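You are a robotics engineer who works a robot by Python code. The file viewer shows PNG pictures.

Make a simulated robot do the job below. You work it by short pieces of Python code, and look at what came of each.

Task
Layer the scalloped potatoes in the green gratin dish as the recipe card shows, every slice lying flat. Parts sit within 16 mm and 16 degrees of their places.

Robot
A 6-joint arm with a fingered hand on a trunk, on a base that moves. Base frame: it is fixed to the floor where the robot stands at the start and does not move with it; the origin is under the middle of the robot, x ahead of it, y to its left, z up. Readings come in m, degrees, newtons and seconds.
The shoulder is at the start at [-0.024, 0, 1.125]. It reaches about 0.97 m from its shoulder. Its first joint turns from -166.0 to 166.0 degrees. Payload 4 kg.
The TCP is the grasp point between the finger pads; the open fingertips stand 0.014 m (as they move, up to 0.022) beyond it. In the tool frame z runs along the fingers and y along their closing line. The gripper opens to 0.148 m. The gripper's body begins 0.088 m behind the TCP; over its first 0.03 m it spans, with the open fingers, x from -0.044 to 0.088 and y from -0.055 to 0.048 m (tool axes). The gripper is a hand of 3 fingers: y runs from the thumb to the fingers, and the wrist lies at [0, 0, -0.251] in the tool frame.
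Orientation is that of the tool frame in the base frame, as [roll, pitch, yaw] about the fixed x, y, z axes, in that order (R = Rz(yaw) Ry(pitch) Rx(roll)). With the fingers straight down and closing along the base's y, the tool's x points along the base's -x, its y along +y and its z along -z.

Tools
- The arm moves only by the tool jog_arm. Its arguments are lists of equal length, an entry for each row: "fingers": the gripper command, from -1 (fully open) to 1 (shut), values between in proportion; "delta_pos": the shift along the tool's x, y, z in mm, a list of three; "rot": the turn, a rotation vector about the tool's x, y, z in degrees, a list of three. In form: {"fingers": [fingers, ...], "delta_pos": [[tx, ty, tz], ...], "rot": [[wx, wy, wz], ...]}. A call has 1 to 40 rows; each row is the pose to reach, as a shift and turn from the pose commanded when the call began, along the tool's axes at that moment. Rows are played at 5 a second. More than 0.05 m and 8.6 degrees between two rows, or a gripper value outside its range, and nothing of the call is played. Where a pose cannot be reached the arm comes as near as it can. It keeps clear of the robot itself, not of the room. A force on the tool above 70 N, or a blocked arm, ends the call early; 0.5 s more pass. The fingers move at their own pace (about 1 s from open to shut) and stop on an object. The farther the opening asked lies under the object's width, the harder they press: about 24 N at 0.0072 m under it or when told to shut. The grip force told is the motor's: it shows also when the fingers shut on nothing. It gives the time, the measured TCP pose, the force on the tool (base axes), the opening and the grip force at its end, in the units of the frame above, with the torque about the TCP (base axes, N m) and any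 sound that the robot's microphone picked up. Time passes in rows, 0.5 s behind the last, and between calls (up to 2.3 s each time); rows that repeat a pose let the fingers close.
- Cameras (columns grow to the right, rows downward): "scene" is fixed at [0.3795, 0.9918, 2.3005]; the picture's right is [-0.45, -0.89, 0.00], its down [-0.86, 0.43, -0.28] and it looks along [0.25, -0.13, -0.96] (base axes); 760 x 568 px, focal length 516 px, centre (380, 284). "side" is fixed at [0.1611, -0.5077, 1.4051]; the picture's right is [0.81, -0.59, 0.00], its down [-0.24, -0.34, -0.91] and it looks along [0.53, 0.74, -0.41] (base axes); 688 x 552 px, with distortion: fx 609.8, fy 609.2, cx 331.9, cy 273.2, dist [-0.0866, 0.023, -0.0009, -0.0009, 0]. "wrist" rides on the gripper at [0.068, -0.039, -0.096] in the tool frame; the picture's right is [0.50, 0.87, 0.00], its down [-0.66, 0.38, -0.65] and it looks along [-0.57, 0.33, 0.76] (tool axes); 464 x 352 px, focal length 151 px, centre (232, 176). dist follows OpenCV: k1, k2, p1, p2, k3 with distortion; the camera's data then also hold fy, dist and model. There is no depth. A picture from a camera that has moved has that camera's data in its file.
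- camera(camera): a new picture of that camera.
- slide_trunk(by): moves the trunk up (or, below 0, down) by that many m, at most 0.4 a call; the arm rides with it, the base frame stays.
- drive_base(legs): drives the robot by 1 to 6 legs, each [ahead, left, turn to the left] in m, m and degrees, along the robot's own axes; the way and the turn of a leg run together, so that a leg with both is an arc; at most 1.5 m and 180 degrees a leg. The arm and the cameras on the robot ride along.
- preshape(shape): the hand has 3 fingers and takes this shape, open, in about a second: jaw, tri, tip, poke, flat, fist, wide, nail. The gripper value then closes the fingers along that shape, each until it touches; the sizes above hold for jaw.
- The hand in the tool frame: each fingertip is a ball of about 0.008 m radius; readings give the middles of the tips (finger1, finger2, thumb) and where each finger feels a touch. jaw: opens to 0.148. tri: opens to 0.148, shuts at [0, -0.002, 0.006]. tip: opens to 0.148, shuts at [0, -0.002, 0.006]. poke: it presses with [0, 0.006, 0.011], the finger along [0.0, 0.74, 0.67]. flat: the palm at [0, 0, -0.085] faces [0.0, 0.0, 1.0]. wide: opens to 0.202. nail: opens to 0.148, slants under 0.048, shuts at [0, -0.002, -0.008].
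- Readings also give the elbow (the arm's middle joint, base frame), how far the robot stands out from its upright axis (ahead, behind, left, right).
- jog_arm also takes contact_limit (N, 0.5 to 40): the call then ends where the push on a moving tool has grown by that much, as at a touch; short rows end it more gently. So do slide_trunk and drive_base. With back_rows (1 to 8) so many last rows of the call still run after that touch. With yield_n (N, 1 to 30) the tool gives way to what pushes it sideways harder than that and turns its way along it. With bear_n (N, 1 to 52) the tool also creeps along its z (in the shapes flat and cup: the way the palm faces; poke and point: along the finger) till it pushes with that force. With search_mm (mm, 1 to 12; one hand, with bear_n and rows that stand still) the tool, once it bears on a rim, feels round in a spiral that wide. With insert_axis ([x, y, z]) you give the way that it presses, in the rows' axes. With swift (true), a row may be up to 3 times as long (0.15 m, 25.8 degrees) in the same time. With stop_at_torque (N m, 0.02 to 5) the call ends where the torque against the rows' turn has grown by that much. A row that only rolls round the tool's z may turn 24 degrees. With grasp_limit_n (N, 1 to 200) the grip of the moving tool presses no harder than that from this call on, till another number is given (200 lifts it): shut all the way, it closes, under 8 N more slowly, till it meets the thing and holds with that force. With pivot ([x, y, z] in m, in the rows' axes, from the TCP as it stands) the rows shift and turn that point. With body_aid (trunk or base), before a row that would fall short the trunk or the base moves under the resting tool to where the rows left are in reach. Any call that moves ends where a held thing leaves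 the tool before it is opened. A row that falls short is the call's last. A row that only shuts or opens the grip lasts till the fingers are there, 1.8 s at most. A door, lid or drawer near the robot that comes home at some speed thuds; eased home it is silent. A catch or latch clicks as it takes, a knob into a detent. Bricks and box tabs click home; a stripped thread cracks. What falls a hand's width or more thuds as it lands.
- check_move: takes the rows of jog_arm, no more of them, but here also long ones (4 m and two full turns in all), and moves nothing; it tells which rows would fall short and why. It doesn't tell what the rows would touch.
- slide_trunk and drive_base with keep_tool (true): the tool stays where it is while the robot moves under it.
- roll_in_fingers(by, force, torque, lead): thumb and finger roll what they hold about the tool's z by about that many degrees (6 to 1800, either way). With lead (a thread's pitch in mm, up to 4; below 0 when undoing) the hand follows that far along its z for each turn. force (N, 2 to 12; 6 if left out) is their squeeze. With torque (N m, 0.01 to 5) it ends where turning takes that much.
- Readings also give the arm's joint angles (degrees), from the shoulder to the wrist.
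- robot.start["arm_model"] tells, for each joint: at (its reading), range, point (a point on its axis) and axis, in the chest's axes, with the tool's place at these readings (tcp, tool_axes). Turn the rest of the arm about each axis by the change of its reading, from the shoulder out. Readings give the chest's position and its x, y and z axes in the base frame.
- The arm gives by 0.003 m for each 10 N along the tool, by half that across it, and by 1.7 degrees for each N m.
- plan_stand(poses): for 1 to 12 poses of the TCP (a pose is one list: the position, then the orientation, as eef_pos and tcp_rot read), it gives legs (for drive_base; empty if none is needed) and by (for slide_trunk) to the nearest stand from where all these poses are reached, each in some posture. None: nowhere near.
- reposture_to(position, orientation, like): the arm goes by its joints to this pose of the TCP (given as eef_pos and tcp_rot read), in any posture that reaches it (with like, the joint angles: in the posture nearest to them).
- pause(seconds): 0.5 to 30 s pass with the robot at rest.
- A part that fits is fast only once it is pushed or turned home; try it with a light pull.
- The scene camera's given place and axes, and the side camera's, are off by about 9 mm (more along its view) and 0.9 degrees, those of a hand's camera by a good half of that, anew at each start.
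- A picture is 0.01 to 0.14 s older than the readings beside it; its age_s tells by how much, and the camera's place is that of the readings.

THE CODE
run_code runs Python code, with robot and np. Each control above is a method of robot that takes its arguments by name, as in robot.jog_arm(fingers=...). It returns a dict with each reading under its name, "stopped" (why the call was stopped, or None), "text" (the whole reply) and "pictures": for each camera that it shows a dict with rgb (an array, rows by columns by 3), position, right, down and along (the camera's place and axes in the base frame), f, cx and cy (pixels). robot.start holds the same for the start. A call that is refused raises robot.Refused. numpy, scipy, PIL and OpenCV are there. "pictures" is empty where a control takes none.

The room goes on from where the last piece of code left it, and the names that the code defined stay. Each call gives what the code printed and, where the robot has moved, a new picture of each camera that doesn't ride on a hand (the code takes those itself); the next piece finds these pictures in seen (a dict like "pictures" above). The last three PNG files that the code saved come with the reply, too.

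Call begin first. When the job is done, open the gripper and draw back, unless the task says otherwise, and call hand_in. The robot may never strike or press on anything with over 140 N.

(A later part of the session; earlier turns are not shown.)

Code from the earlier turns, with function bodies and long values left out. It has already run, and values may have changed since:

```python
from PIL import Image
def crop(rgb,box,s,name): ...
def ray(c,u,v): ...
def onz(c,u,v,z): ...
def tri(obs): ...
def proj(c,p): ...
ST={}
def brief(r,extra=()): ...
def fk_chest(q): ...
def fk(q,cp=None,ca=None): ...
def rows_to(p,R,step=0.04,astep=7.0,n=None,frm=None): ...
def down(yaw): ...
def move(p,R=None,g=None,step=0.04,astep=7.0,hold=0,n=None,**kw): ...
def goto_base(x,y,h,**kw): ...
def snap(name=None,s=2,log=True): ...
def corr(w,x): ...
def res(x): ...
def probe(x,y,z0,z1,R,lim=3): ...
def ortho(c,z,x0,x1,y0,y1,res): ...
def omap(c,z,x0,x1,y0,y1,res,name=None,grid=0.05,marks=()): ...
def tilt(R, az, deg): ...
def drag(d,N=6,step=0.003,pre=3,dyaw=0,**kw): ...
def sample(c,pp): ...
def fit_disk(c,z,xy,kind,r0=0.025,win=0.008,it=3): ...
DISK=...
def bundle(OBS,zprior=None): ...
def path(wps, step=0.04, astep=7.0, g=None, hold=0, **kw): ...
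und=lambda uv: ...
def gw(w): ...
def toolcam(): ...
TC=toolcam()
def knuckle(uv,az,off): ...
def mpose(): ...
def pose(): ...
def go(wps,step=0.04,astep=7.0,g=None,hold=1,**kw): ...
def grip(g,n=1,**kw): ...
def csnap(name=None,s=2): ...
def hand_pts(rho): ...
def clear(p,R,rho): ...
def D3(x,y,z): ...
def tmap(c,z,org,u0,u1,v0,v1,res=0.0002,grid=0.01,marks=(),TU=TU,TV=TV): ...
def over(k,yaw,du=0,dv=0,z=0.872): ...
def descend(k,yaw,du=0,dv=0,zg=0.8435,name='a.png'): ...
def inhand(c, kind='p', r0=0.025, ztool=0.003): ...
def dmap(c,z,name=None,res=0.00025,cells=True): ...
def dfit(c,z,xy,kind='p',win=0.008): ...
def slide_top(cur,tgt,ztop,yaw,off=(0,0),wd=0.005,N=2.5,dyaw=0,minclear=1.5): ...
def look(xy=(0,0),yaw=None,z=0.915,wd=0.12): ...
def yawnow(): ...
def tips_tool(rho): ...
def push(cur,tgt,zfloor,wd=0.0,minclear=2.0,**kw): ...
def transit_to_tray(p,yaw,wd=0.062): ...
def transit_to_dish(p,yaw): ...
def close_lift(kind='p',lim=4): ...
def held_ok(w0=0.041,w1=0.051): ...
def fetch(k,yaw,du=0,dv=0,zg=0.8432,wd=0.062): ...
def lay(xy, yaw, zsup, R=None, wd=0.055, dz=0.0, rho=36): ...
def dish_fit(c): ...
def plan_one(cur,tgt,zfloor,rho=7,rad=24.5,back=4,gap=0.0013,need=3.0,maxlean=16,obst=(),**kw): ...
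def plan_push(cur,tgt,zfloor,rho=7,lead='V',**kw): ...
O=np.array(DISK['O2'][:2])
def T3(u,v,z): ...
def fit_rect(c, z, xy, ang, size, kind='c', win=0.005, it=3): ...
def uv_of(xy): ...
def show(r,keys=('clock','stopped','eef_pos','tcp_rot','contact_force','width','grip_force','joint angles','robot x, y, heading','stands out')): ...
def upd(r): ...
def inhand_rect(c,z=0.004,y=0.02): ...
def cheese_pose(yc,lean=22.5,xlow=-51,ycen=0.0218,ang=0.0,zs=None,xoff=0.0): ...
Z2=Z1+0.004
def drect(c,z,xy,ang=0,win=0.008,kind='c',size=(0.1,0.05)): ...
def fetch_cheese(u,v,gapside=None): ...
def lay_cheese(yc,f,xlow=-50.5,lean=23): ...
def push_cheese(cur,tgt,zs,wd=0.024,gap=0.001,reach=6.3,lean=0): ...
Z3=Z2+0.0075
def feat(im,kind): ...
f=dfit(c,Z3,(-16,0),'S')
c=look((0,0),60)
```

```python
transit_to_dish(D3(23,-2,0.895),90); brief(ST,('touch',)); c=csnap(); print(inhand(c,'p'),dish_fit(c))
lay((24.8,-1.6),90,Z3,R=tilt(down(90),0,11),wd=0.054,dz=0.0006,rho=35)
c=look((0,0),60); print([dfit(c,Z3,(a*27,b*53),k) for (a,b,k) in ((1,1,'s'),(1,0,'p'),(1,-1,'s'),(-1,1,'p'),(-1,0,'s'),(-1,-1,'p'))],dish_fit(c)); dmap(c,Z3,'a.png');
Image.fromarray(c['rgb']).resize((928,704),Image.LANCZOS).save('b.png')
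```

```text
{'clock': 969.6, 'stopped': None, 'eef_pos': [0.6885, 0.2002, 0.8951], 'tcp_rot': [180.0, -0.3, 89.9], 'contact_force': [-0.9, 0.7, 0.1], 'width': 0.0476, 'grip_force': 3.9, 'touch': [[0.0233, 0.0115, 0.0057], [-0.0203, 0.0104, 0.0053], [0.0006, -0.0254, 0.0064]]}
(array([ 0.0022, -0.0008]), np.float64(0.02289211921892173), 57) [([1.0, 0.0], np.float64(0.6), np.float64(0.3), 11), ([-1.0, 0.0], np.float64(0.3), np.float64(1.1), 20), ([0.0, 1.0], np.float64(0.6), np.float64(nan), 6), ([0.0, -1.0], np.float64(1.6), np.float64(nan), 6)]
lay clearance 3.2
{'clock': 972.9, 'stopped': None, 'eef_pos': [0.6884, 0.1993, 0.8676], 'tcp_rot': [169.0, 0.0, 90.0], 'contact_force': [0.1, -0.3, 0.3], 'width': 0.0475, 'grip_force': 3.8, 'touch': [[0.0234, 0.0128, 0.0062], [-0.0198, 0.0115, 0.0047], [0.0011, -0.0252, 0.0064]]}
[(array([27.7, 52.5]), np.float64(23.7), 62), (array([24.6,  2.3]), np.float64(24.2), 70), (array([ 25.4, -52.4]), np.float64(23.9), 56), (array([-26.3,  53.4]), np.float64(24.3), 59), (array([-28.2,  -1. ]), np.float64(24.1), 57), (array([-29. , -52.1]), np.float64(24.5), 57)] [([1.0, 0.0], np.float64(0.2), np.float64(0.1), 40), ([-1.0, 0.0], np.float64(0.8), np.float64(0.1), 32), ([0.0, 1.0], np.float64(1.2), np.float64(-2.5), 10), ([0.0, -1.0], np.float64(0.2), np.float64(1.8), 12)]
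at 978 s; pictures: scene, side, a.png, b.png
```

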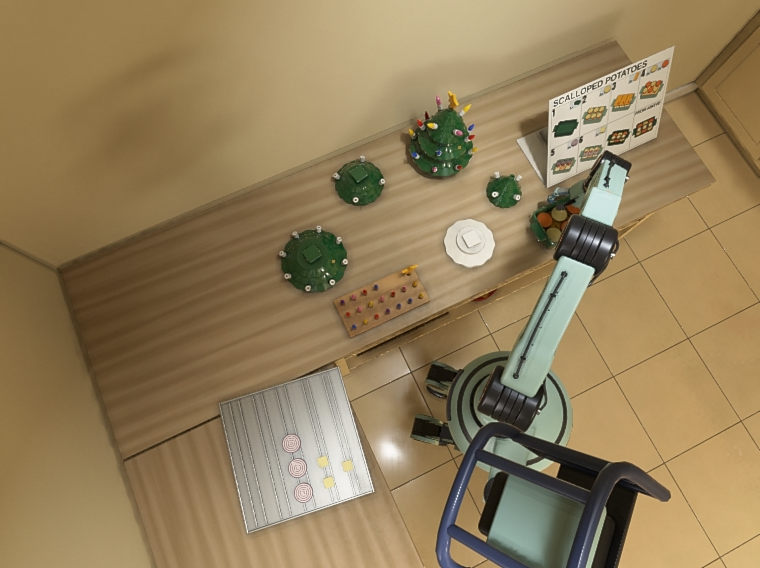

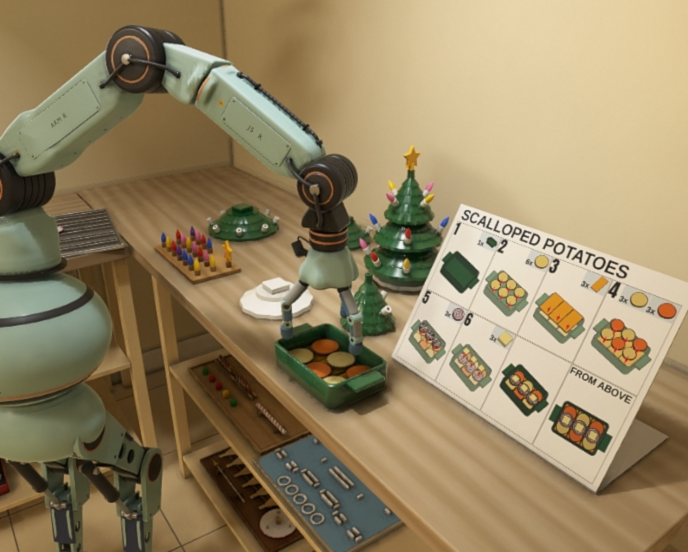

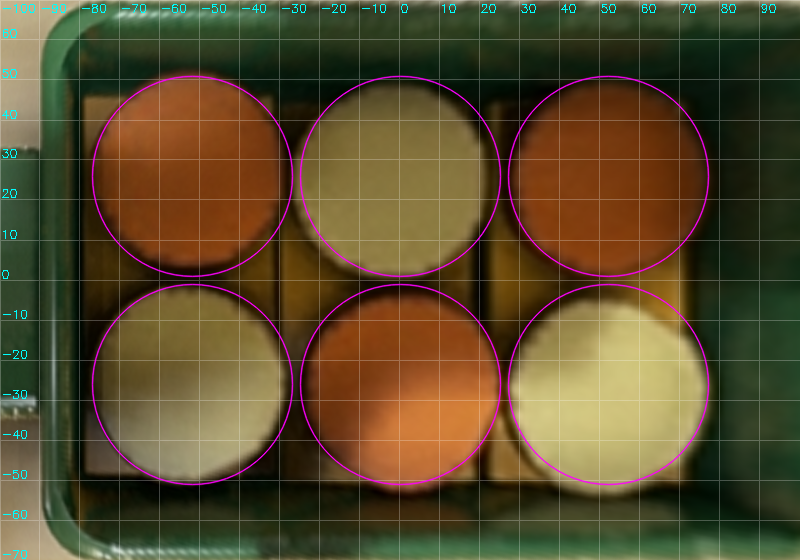

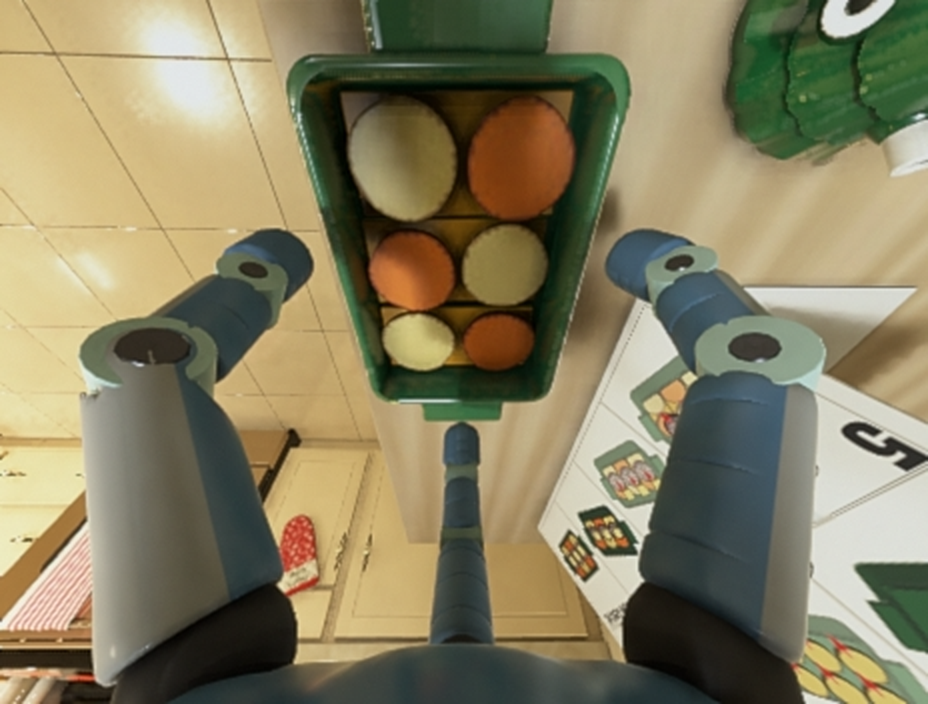

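```python
for y in (42,44,46,48,50,52):
    row=[]
    for lean in (0,4,8,11,14):
        R=tilt(down(0),-90,lean);T=R.apply(tips_tool(31.5)); zs2=Z3+0.008-T[:,2].min()
        row.append(round(clear(D3(0,-y,zs2+0.001)-T.mean(0)*[1,1,0],R,35),1))
    print(y,row)
fetch('O3',136.7,0,-0.003)
```

```text
42 [3.8, 4.8, 6.6, 8.4, 10.0]
44 [3.8, 4.8, 6.6, 8.4, 10.0]
46 [2.7, 4.8, 6.6, 8.4, 10.0]
48 [0.7, 2.9, 5.3, 6.8, 8.1]
50 [-1.3, 1.1, 3.4, 4.9, 6.1]
52 [-3.2, -0.7, 1.6, 3.0, 4.2]
fit (array([0.4437, 1.2142]), np.float64(0.023352431908668456), 72) prior [0.4471 1.2147]
{'clock': 988.0, 'stopped': None, 'eef_pos': [0.4418, 1.2126, 0.8432], 'tcp_rot': [179.8, 0.3, 136.7], 'contact_force': [-0.8, -0.6, -0.1], 'width': 0.0608, 'grip_force': 0.0}
est [0.4427 1.2117 0.8432]
{'clock': 990.6, 'stopped': None, 'eef_pos': [0.4417, 1.2125, 0.8432], 'tcp_rot': [179.8, 0.3, 136.7], 'contact_force': [0.0, -0.9, 1.2], 'width': 0.0442, 'grip_force': 4.0, 'touch': [[0.0219, 0.0133, 0.0061], [-0.0207, 0.0139, 0.006], [-0.0009, -0.0244, 0.006]]}
{'clock': 992.1, 'stopped': None, 'eef_pos': [0.4432, 1.2129, 0.8686], 'tcp_rot': [179.8, 0.3, 136.7], 'contact_force': [-0.1, 0.4, -0.8], 'width': 0.0443, 'grip_force': 3.9, 'touch': [[0.0223, 0.014, 0.006], [-0.0213, 0.0137, 0.0063], [0.0005, -0.0228, 0.0061]]}
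in hand (array([-0.0006,  0.0015]), np.float64(0.023331136690956242), 72)
at 992 s; pictures: scene, side, b.png
```

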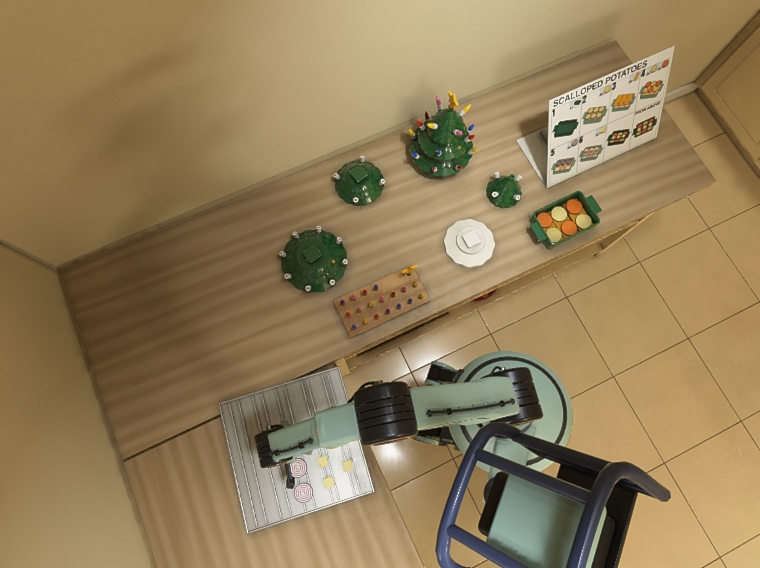

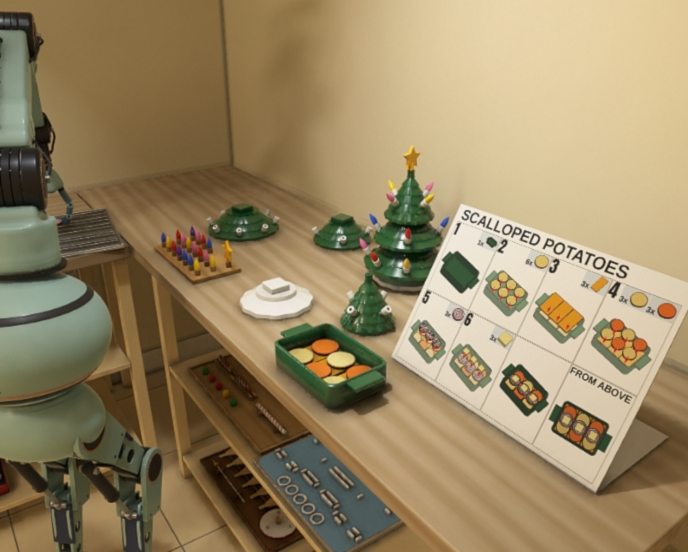

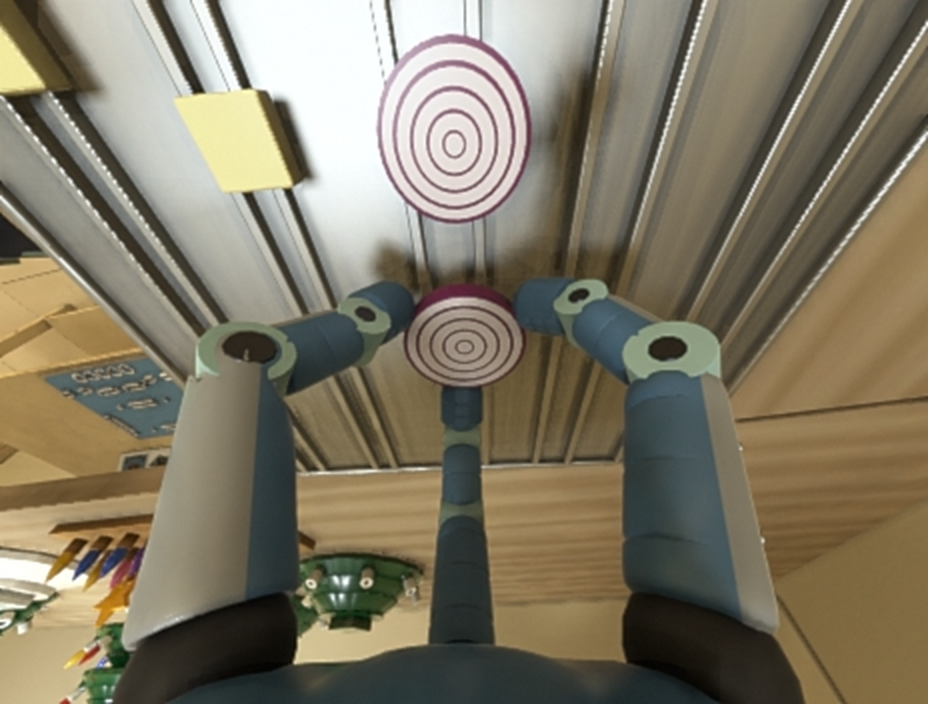

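```python
Z4=Z3+0.008
transit_to_dish(D3(0,-45,0.90),0); brief(ST,('touch',))
lay((-0.3,-50.5),0,Z3,R=tilt(down(0),-90,10),wd=0.054,dz=0.0004,rho=35)
c=look((0,-10),60); print(dfit(c,Z4,(0,-52),'o'),dish_fit(c)); dmap(c,Z4,'a.png');
Image.fromarray(c['rgb']).resize((928,704),Image.LANCZOS).save('b.png')
```

```text
{'clock': 1001.3, 'stopped': None, 'eef_pos': [0.6676, 0.1571, 0.8983], 'tcp_rot': [179.9, 0.1, -0.4], 'contact_force': [0.3, -0.1, 0.4], 'width': 0.0443, 'grip_force': 4.1, 'touch': [[0.0216, 0.0143, 0.0054], [-0.0205, 0.014, 0.0062], [-0.0002, -0.0234, 0.0058]]}
lay clearance 3.9
{'clock': 1004.5, 'stopped': None, 'eef_pos': [0.6667, 0.1521, 0.8666], 'tcp_rot': [170.3, 0.0, 0.1], 'contact_force': [0.2, -0.2, 0.1], 'width': 0.0443, 'grip_force': 4.1, 'touch': [[0.0216, 0.0139, 0.0055], [-0.0209, 0.0139, 0.0061], [-0.0002, -0.0228, 0.0057]]}
(array([  0.6, -54.3]), np.float64(23.1), 72) [([1.0, 0.0], np.float64(0.2), np.float64(0.1), 40), ([-1.0, 0.0], np.float64(-0.0), np.float64(0.3), 34), ([0.0, -1.0], np.float64(1.6), np.float64(-0.3), 12)]
at 1011 s; pictures: scene, side, a.png, b.png
```

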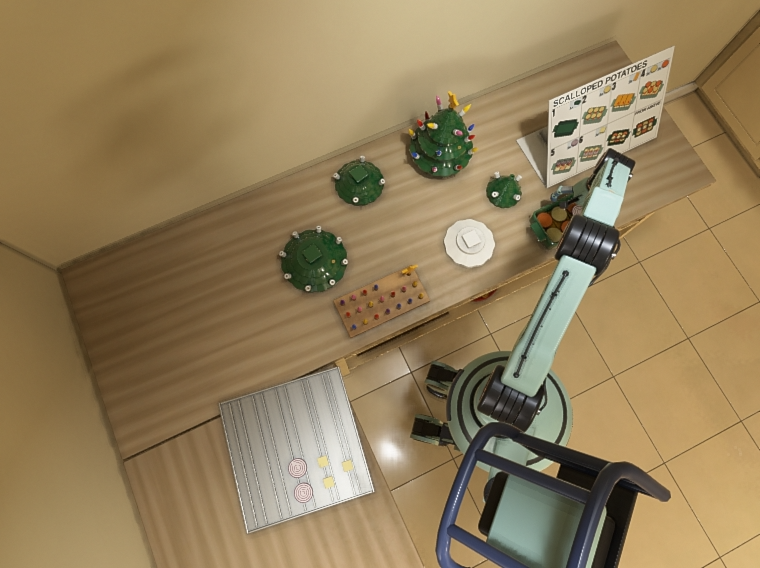

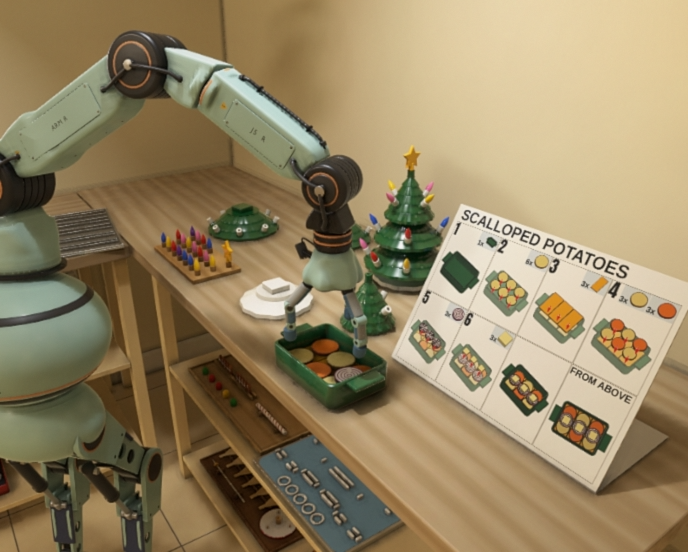

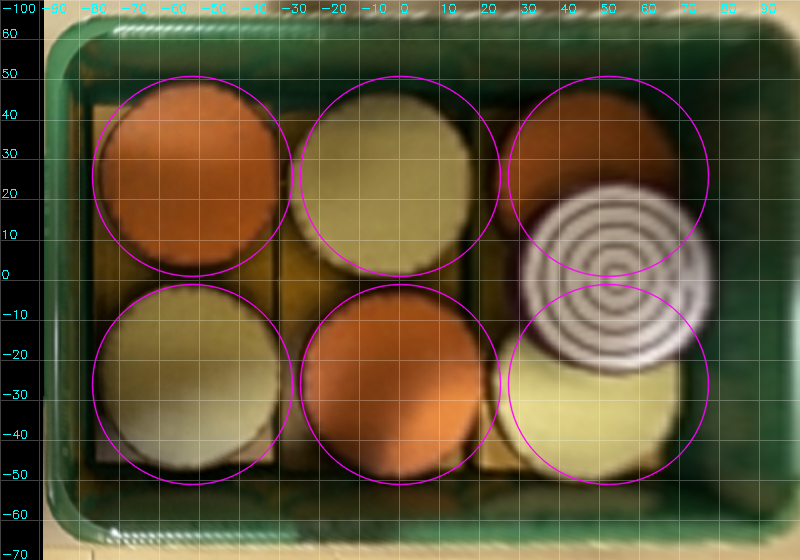

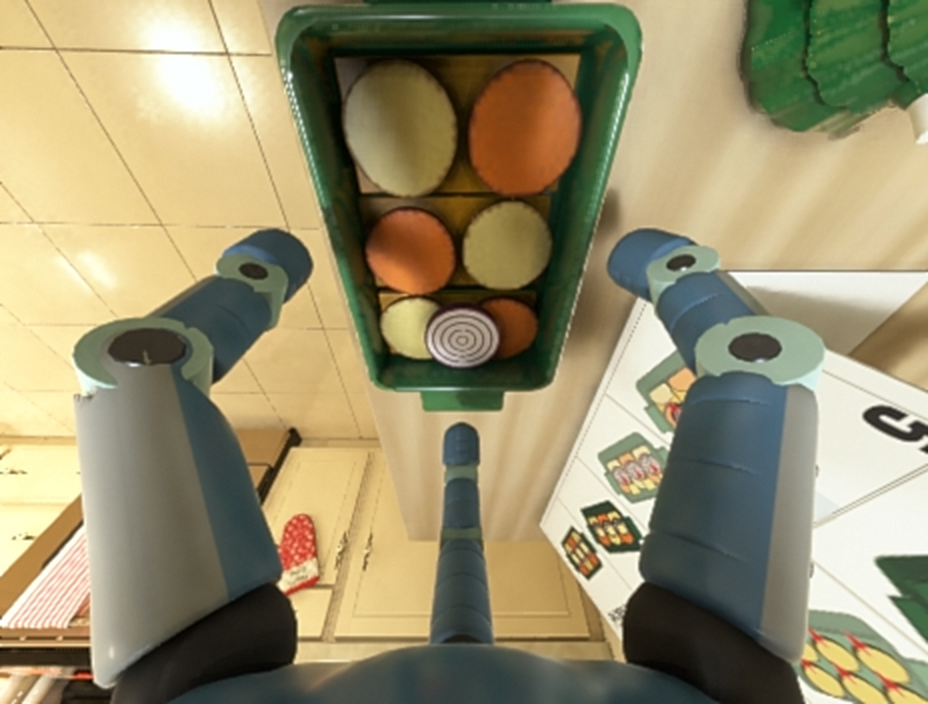

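```python
for k in ('O2','O1'): DISK[k]=(DISK[k][0]-0.003,DISK[k][1],'o')
fetch('O2',136.7,0,-0.003)
transit_to_dish(D3(0,45,0.90),60); brief(ST,('touch',))
R=tilt(down(60),90,10)
lay((-0.5,50.7),60,Z3,R=R,wd=0.054,dz=0.0004,rho=35)
c=look((0,5),60); print(dfit(c,Z4,(0,-52),'o'),dfit(c,Z4,(0,52),'o'),dish_fit(c)); dmap(c,Z4,'a.png');
```

```text
fit (array([0.379 , 1.2254]), np.float64(0.023239877087474867), 72) prior [0.3792 1.226 ]
{'clock': 1020.7, 'stopped': None, 'eef_pos': [0.3795, 1.2235, 0.8432], 'tcp_rot': [179.9, -0.1, 136.9], 'contact_force': [0.4, -0.4, 0.1], 'width': 0.0622, 'grip_force': 0.0}
est [0.3789 1.223  0.8432]
{'clock': 1023.2, 'stopped': None, 'eef_pos': [0.3797, 1.2235, 0.8432], 'tcp_rot': [179.9, -0.1, 136.9], 'contact_force': [0.8, -0.5, 0.5], 'width': 0.046, 'grip_force': 4.1, 'touch': [[0.0216, 0.0134, 0.0068], [-0.0196, 0.0136, 0.0058], [0.0002, -0.0246, 0.0063]]}
{'clock': 1024.7, 'stopped': None, 'eef_pos': [0.3796, 1.2231, 0.8672], 'tcp_rot': [179.9, -0.2, 136.9], 'contact_force': [0.4, 1.0, -0.3], 'width': 0.0449, 'grip_force': 4.1, 'touch': [[0.0218, 0.0141, 0.0072], [-0.0206, 0.0144, 0.0048], [-0.0002, -0.0239, 0.0062]]}
in hand (array([0.0011, 0.0004]), np.float64(0.023101798150317484), 72)
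{'clock': 1034.2, 'stopped': None, 'eef_pos': [0.663, 0.2462, 0.9003], 'tcp_rot': [179.8, -0.1, 60.0], 'contact_force': [0.5, 1.3, 0.0], 'width': 0.0448, 'grip_force': 3.8, 'touch': [[0.0225, 0.0136, 0.0057], [-0.0198, 0.0137, 0.0061], [0.0002, -0.0229, 0.0058]]}
lay clearance 3.7
{'clock': 1037.6, 'stopped': None, 'eef_pos': [0.6643, 0.2501, 0.8677], 'tcp_rot': [-174.9, -8.9, 59.8], 'contact_force': [-0.6, -0.7, 0.4], 'width': 0.0448, 'grip_force': 4.0, 'touch': [[0.022, 0.0145, 0.0054], [-0.02, 0.0135, 0.006], [0.0001, -0.023, 0.0061]]}
(array([  0.8, -53. ]), np.float64(23.2), 72) (array([ 3. , 52.4]), np.float64(22.9), 72) [([1.0, 0.0], np.float64(0.7), np.float64(0.0), 40), ([-1.0, 0.0], np.float64(0.2), np.float64(-0.1), 31), ([0.0, -1.0], np.float64(1.3), np.float64(2.4), 12)]
at 1043 s; pictures: scene, side, b.png, a.png
```

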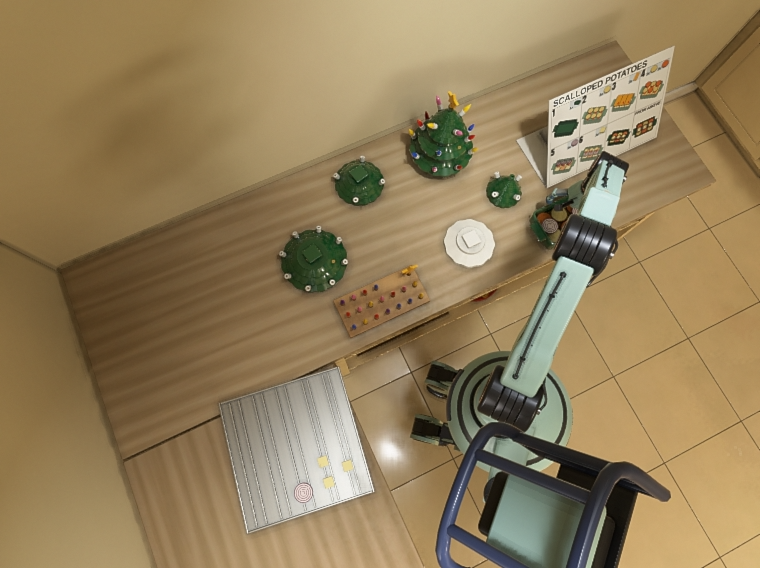

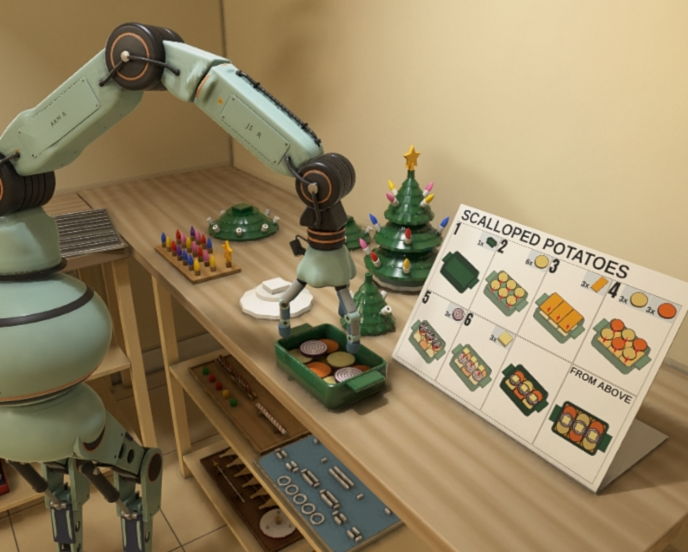

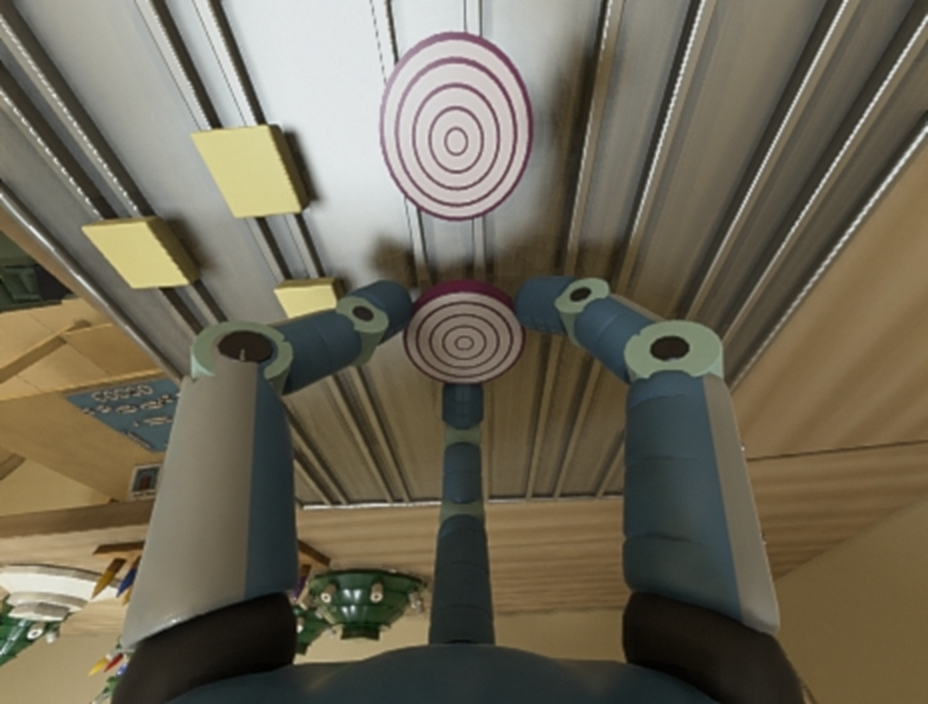

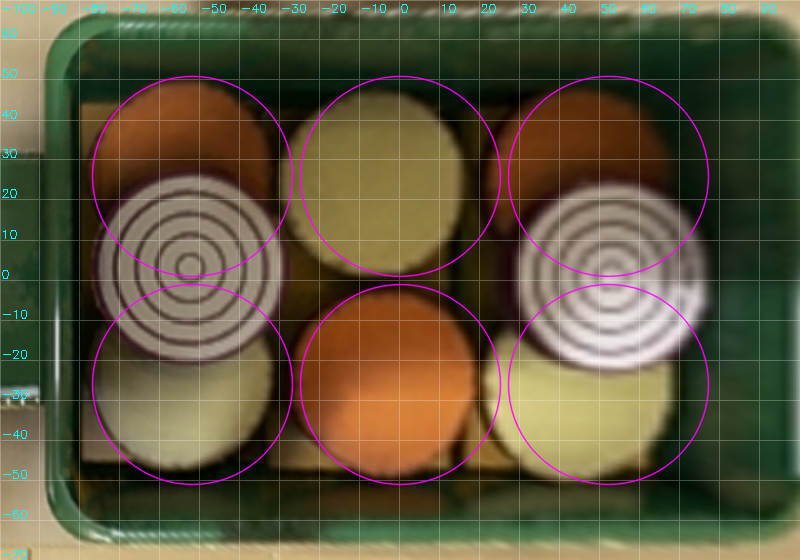

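```python
fetch('O1',136.7,0,-0.003)
transit_to_dish(D3(0,0,0.90),0); brief(ST,('touch',))
c=csnap(); f=inhand(c,'o',0.024); print(f,dfit(c,Z4,(0,-52),'o'),dfit(c,Z4,(2,52),'o'))
off=down(0).apply([f[0][0],f[0][1],0])*1000; print(off)
lay((-0.5-0.7*off[0],-0.3-0.7*off[1]),0,Z4,wd=0.054,dz=0.0,rho=35)
c=look((0,0),60); print([dfit(c,Z4,(0,y),'o',0.005) for y in (52,0,-53)],dish_fit(c)); dmap(c,Z4,'a.png');
Image.fromarray(c['rgb']).resize((928,704),Image.LANCZOS).save('b.png')
```

```text
fit (array([0.3159, 1.2367]), np.float64(0.02324516756725164), 72) prior [0.3161 1.2377]
{'clock': 1052.9, 'stopped': None, 'eef_pos': [0.3161, 1.2332, 0.8431], 'tcp_rot': [179.8, 0.2, 136.7], 'contact_force': [0.8, -0.7, -0.3], 'width': 0.0616, 'grip_force': 0.2}
est [0.3157 1.2339 0.8432]
{'clock': 1055.4, 'stopped': None, 'eef_pos': [0.3159, 1.2332, 0.8431], 'tcp_rot': [179.8, 0.2, 136.7], 'contact_force': [0.1, -0.3, -0.1], 'width': 0.0471, 'grip_force': 3.8, 'touch': [[0.0199, 0.0127, 0.0061], [-0.0221, 0.0135, 0.0064], [-0.0002, -0.0253, 0.0057]]}
{'clock': 1056.9, 'stopped': None, 'eef_pos': [0.3139, 1.2344, 0.8672], 'tcp_rot': [179.8, 0.2, 136.7], 'contact_force': [0.0, 0.4, 0.3], 'width': 0.0471, 'grip_force': 4.6, 'touch': [[0.0197, 0.0119, 0.005], [-0.0223, 0.0139, 0.0063], [0.0004, -0.0259, 0.0061]]}
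in hand (array([-0.0019,  0.0001]), np.float64(0.02328499647495638), 72)
{'clock': 1067.1, 'stopped': None, 'eef_pos': [0.6652, 0.2035, 0.9002], 'tcp_rot': [-179.7, -0.5, 0.0], 'contact_force': [0.3, 0.1, -0.7], 'width': 0.0469, 'grip_force': 3.5, 'touch': [[0.0213, 0.0128, 0.0059], [-0.0221, 0.0126, 0.0051], [-0.0002, -0.0243, 0.0051]]}
(array([-0.0016,  0.0005]), np.float64(0.02356409164094053), 72) (array([  0.5, -56.3]), np.float64(22.4), 30) (array([ 3.1, 50.9]), np.float64(23.1), 68)
[-1.611  -0.4506  0.    ]
lay clearance 6.0
{'clock': 1070.1, 'stopped': None, 'eef_pos': [0.6647, 0.2032, 0.8683], 'tcp_rot': [-180.0, 0.3, 0.0], 'contact_force': [0.3, -0.4, 0.4], 'width': 0.047, 'grip_force': 3.6, 'touch': [[0.0208, 0.0128, 0.0064], [-0.022, 0.0127, 0.0053], [0.0006, -0.0244, 0.0051]]}
[(array([ 2.6, 50.9]), np.float64(23.0), 72), (array([-1.2, -1.9]), np.float64(23.1), 72), (array([  0.4, -55. ]), np.float64(23.3), 72)] [([1.0, 0.0], np.float64(0.6), np.float64(0.0), 40), ([-1.0, 0.0], np.float64(0.8), np.float64(0.2), 32), ([0.0, 1.0], np.float64(0.2), np.float64(-0.1), 10), ([0.0, -1.0], np.float64(3.4), np.float64(-0.0), 12)]
at 1077 s; pictures: scene, side, a.png, b.png
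```

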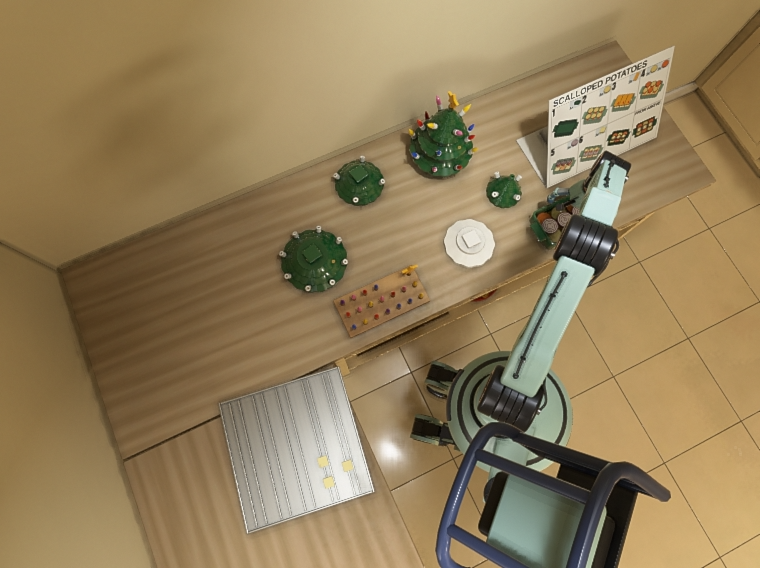

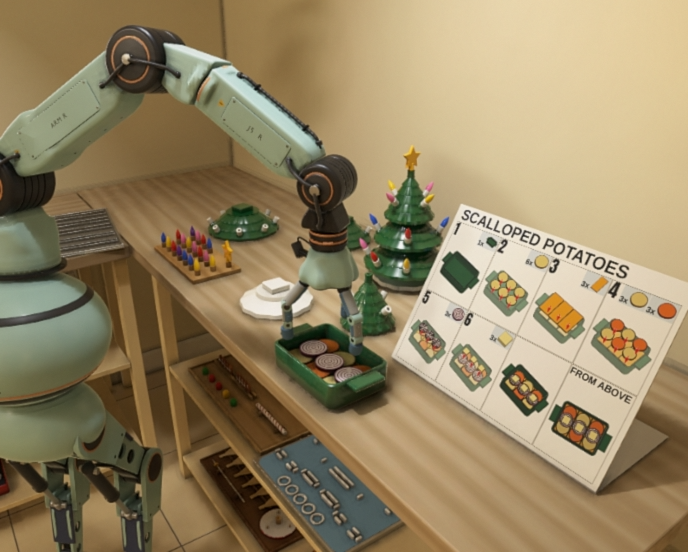

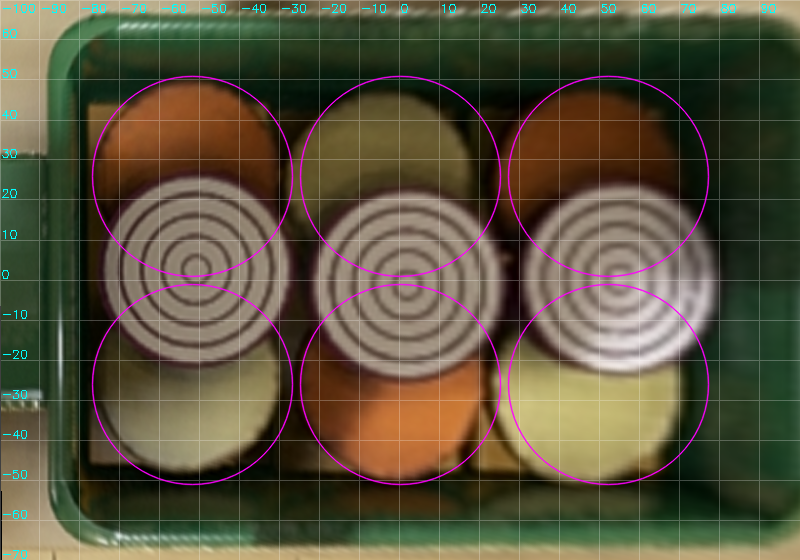

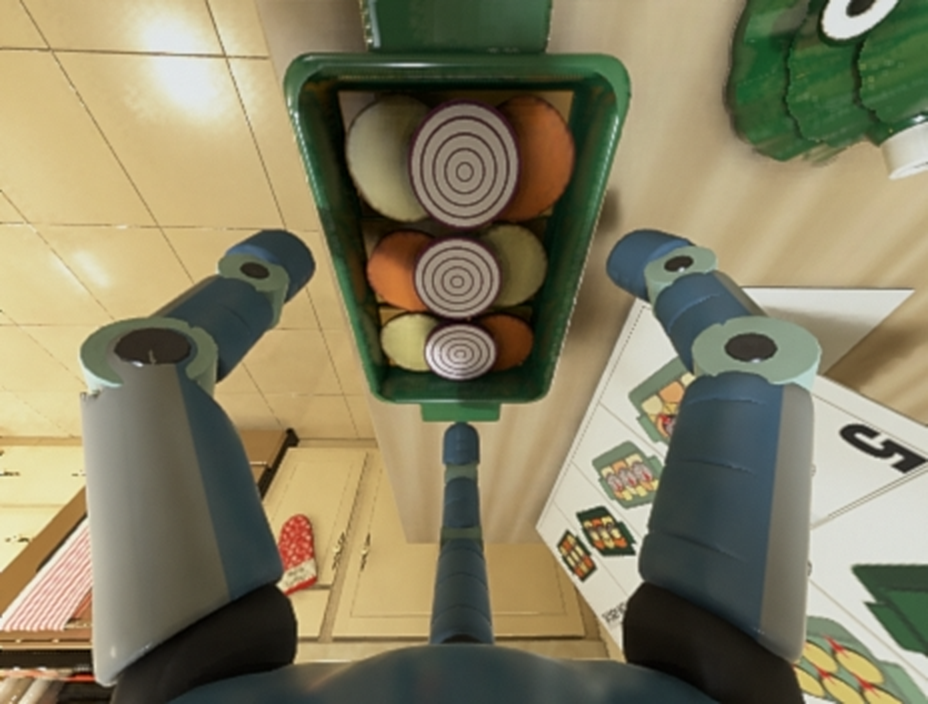

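```python
transit_to_tray(T3(-30,-95,0.88),170.3,0.10); c1=csnap('b.png',2)
go((T3(-35,-100,0.88),down(260)),hold=3); c2=csnap()
go((T3(-35,-100,0.88),down(110)),hold=3); c3=csnap()
ims=[tmap(c,0.843,O,-0.10,0.03,-0.16,-0.04,0.0003,grid=0.01) for c in (c1,c2,c3)]
Image.fromarray(np.hstack(ims)).save('a.png')
for z in (0.842,0.845):
  for uv in ((-13,-70),(-68,-70),(-43,-131)):
    print(z,[(uv_of(f[0]),round(f[1],1),f[2]) for f in [fit_rect(c,z,T3(*uv,0),-10,(0.026,0.026),'b',0.007) for c in (c1,c2,c3)] if f])
```

```text
0.842 [(array([ -7.6, -71.3]), -8.6, array([30.6, 26.4])), (array([ -6.8, -71.7]), -8.3, array([25.9, 25.9])), (array([ -8.7, -71. ]), -8.8, array([30.5, 25.9]))]
0.842 [(array([-61.1, -72.6]), -7.7, array([27.2, 26.3])), (array([-61.3, -73.3]), -7.9, array([25.7, 25.8])), (array([-61.6, -72.6]), -8.4, array([26.5, 26.1]))]
0.842 [(array([ -35.7, -131.5]), -9.1, array([28.6, 26. ])), (array([ -35.3, -131.7]), -9.1, array([25.9, 25.9])), (array([ -36.7, -131.4]), -9.2, array([28.6, 26. ]))]
0.845 [(array([ -9.7, -72.8]), -8.6, array([29.9, 25.8])), (array([ -6.5, -73.9]), -8.4, array([25.3, 25.4])), (array([-10.8, -70.8]), -8.8, array([29.8, 25.3]))]
0.845 [(array([-61.9, -74. ]), -7.6, array([26.6, 25.8])), (array([-59.7, -75.4]), -8.1, array([25.1, 25.2])), (array([-62.5, -72.4]), -8.4, array([25.9, 25.5]))]
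0.845 [(array([ -37.1, -131.6]), -9.1, array([27.9, 25.4])), (array([ -38.1, -129.8]), -9.4, array([28. , 25.4]))]
at 1093 s; pictures: scene, side, b.png, a.png
```

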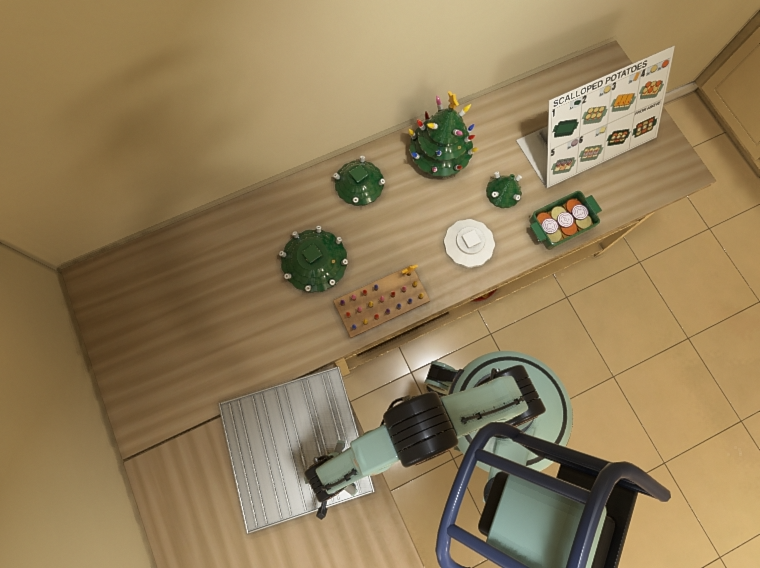

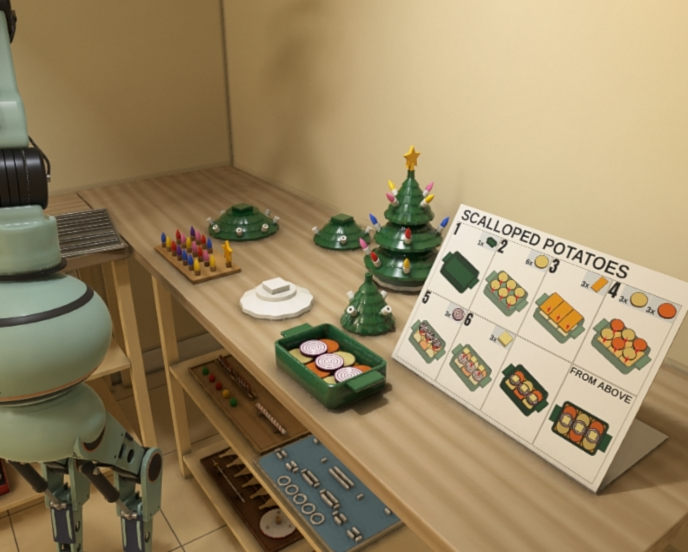

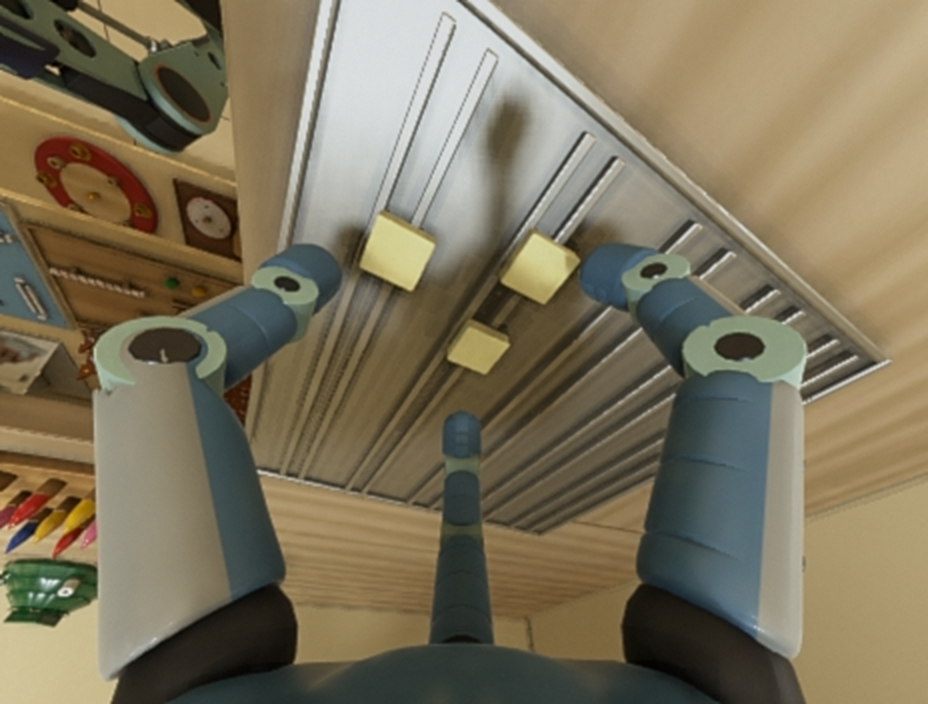

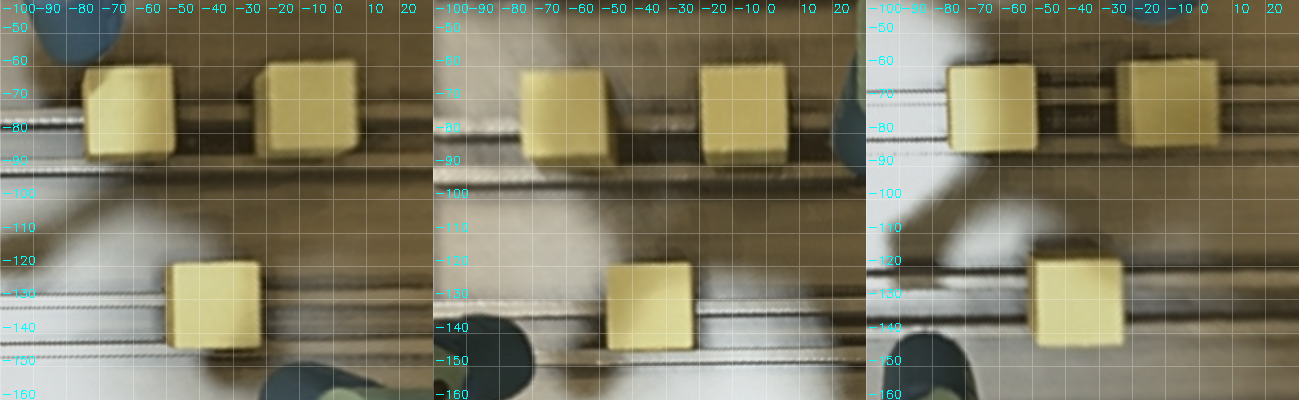

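```python
def inhand_b(c,z=0.0037):
    cc=dict(TC);cc['rgb']=c['rgb']
    return fit_rect(cc,z,(0,-0.003),0,(0.026,0.026),'b',0.005)
def fetch_butter(u,v,ang,dv=0,transit=True):
    R=down(180+ang)
    if transit: transit_to_tray(T3(u,v+3,0.872),180+ang,0.040)
    else: go((T3(u,v+3,0.872),R),g=gw(0.040),hold=5)
    go((T3(u,v+3+dv,0.858),R),step=0.006,hold=2)
    r=go((T3(u,v+3+dv,0.8456),R),step=0.002,contact_limit=2.5); brief(r,('touch',)); print(pose()[0])
    c=csnap('c.png',2); print(inhand_b(c))
    r=grip(1,9,grasp_limit_n=3); brief(r,('touch','fingertips'))
    p,R=pose(); r=go((p+[0,0,0.014],R),step=0.003,hold=2); brief(r,('touch',))
    c=csnap('b.png',3); f=inhand_b(c); print(f)
    return f
f=fetch_butter(-35.2,-131.6,-9.1,0,False)
r=upd(robot.pause(seconds=4)); brief(r,('touch',)); print(inhand_b(csnap()))
```

```text
{'clock': 1098.6, 'stopped': None, 'eef_pos': [0.3243, 1.1053, 0.8467], 'tcp_rot': [-179.7, 0.0, 171.0], 'contact_force': [-0.3, -0.6, 0.9], 'width': 0.0387, 'grip_force': 0.0}
[0.3244 1.1056 0.846 ]
(array([ 0.0006, -0.002 ]), 0.9899027115407707, array([26. , 25.8]), [24, 24, 24, 21])
{'clock': 1101.2, 'stopped': None, 'eef_pos': [0.3243, 1.1052, 0.8468], 'tcp_rot': [-179.7, 0.0, 170.9], 'contact_force': [0.4, 0.6, -0.9], 'width': 0.0266, 'grip_force': 3.3, 'touch': [[0.0125, 0.0107, 0.0062], [-0.0125, 0.0106, 0.0063], [0.0, -0.0145, 0.0065]], 'fingertips': [[0.0199, 0.0106, 0.0061], [-0.0189, 0.011, 0.0063], [0.0001, -0.0205, 0.0061]]}
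{'clock': 1102.7, 'stopped': None, 'eef_pos': [0.3246, 1.1048, 0.8592], 'tcp_rot': [-179.7, 0.1, 170.9], 'contact_force': [0.1, -0.7, 0.5], 'width': 0.0265, 'grip_force': 3.2, 'touch': [[0.0116, 0.011, 0.006], [-0.0128, 0.0104, 0.0057], [-0.0001, -0.0129, 0.0056]]}
(array([ 0.0021, -0.0008]), 0.21899953430282798, array([29.9, 25.6]), [17, 21, 24, 16])
{'clock': 1106.7, 'stopped': None, 'eef_pos': [0.3246, 1.1048, 0.8593], 'tcp_rot': [-179.7, 0.1, 170.9], 'contact_force': [-0.6, -0.2, 0.2], 'width': 0.0241, 'grip_force': 3.1, 'touch': [[0.013, 0.0108, 0.0055], [-0.0129, 0.0113, 0.0059], [-0.0004, -0.0132, 0.0058]]}
(array([ 0.0023, -0.0011]), 0.9811655082414374, array([29.6, 25.9]), [17, 21, 24, 17])
at 1107 s; pictures: scene, side, c.png, b.png
```

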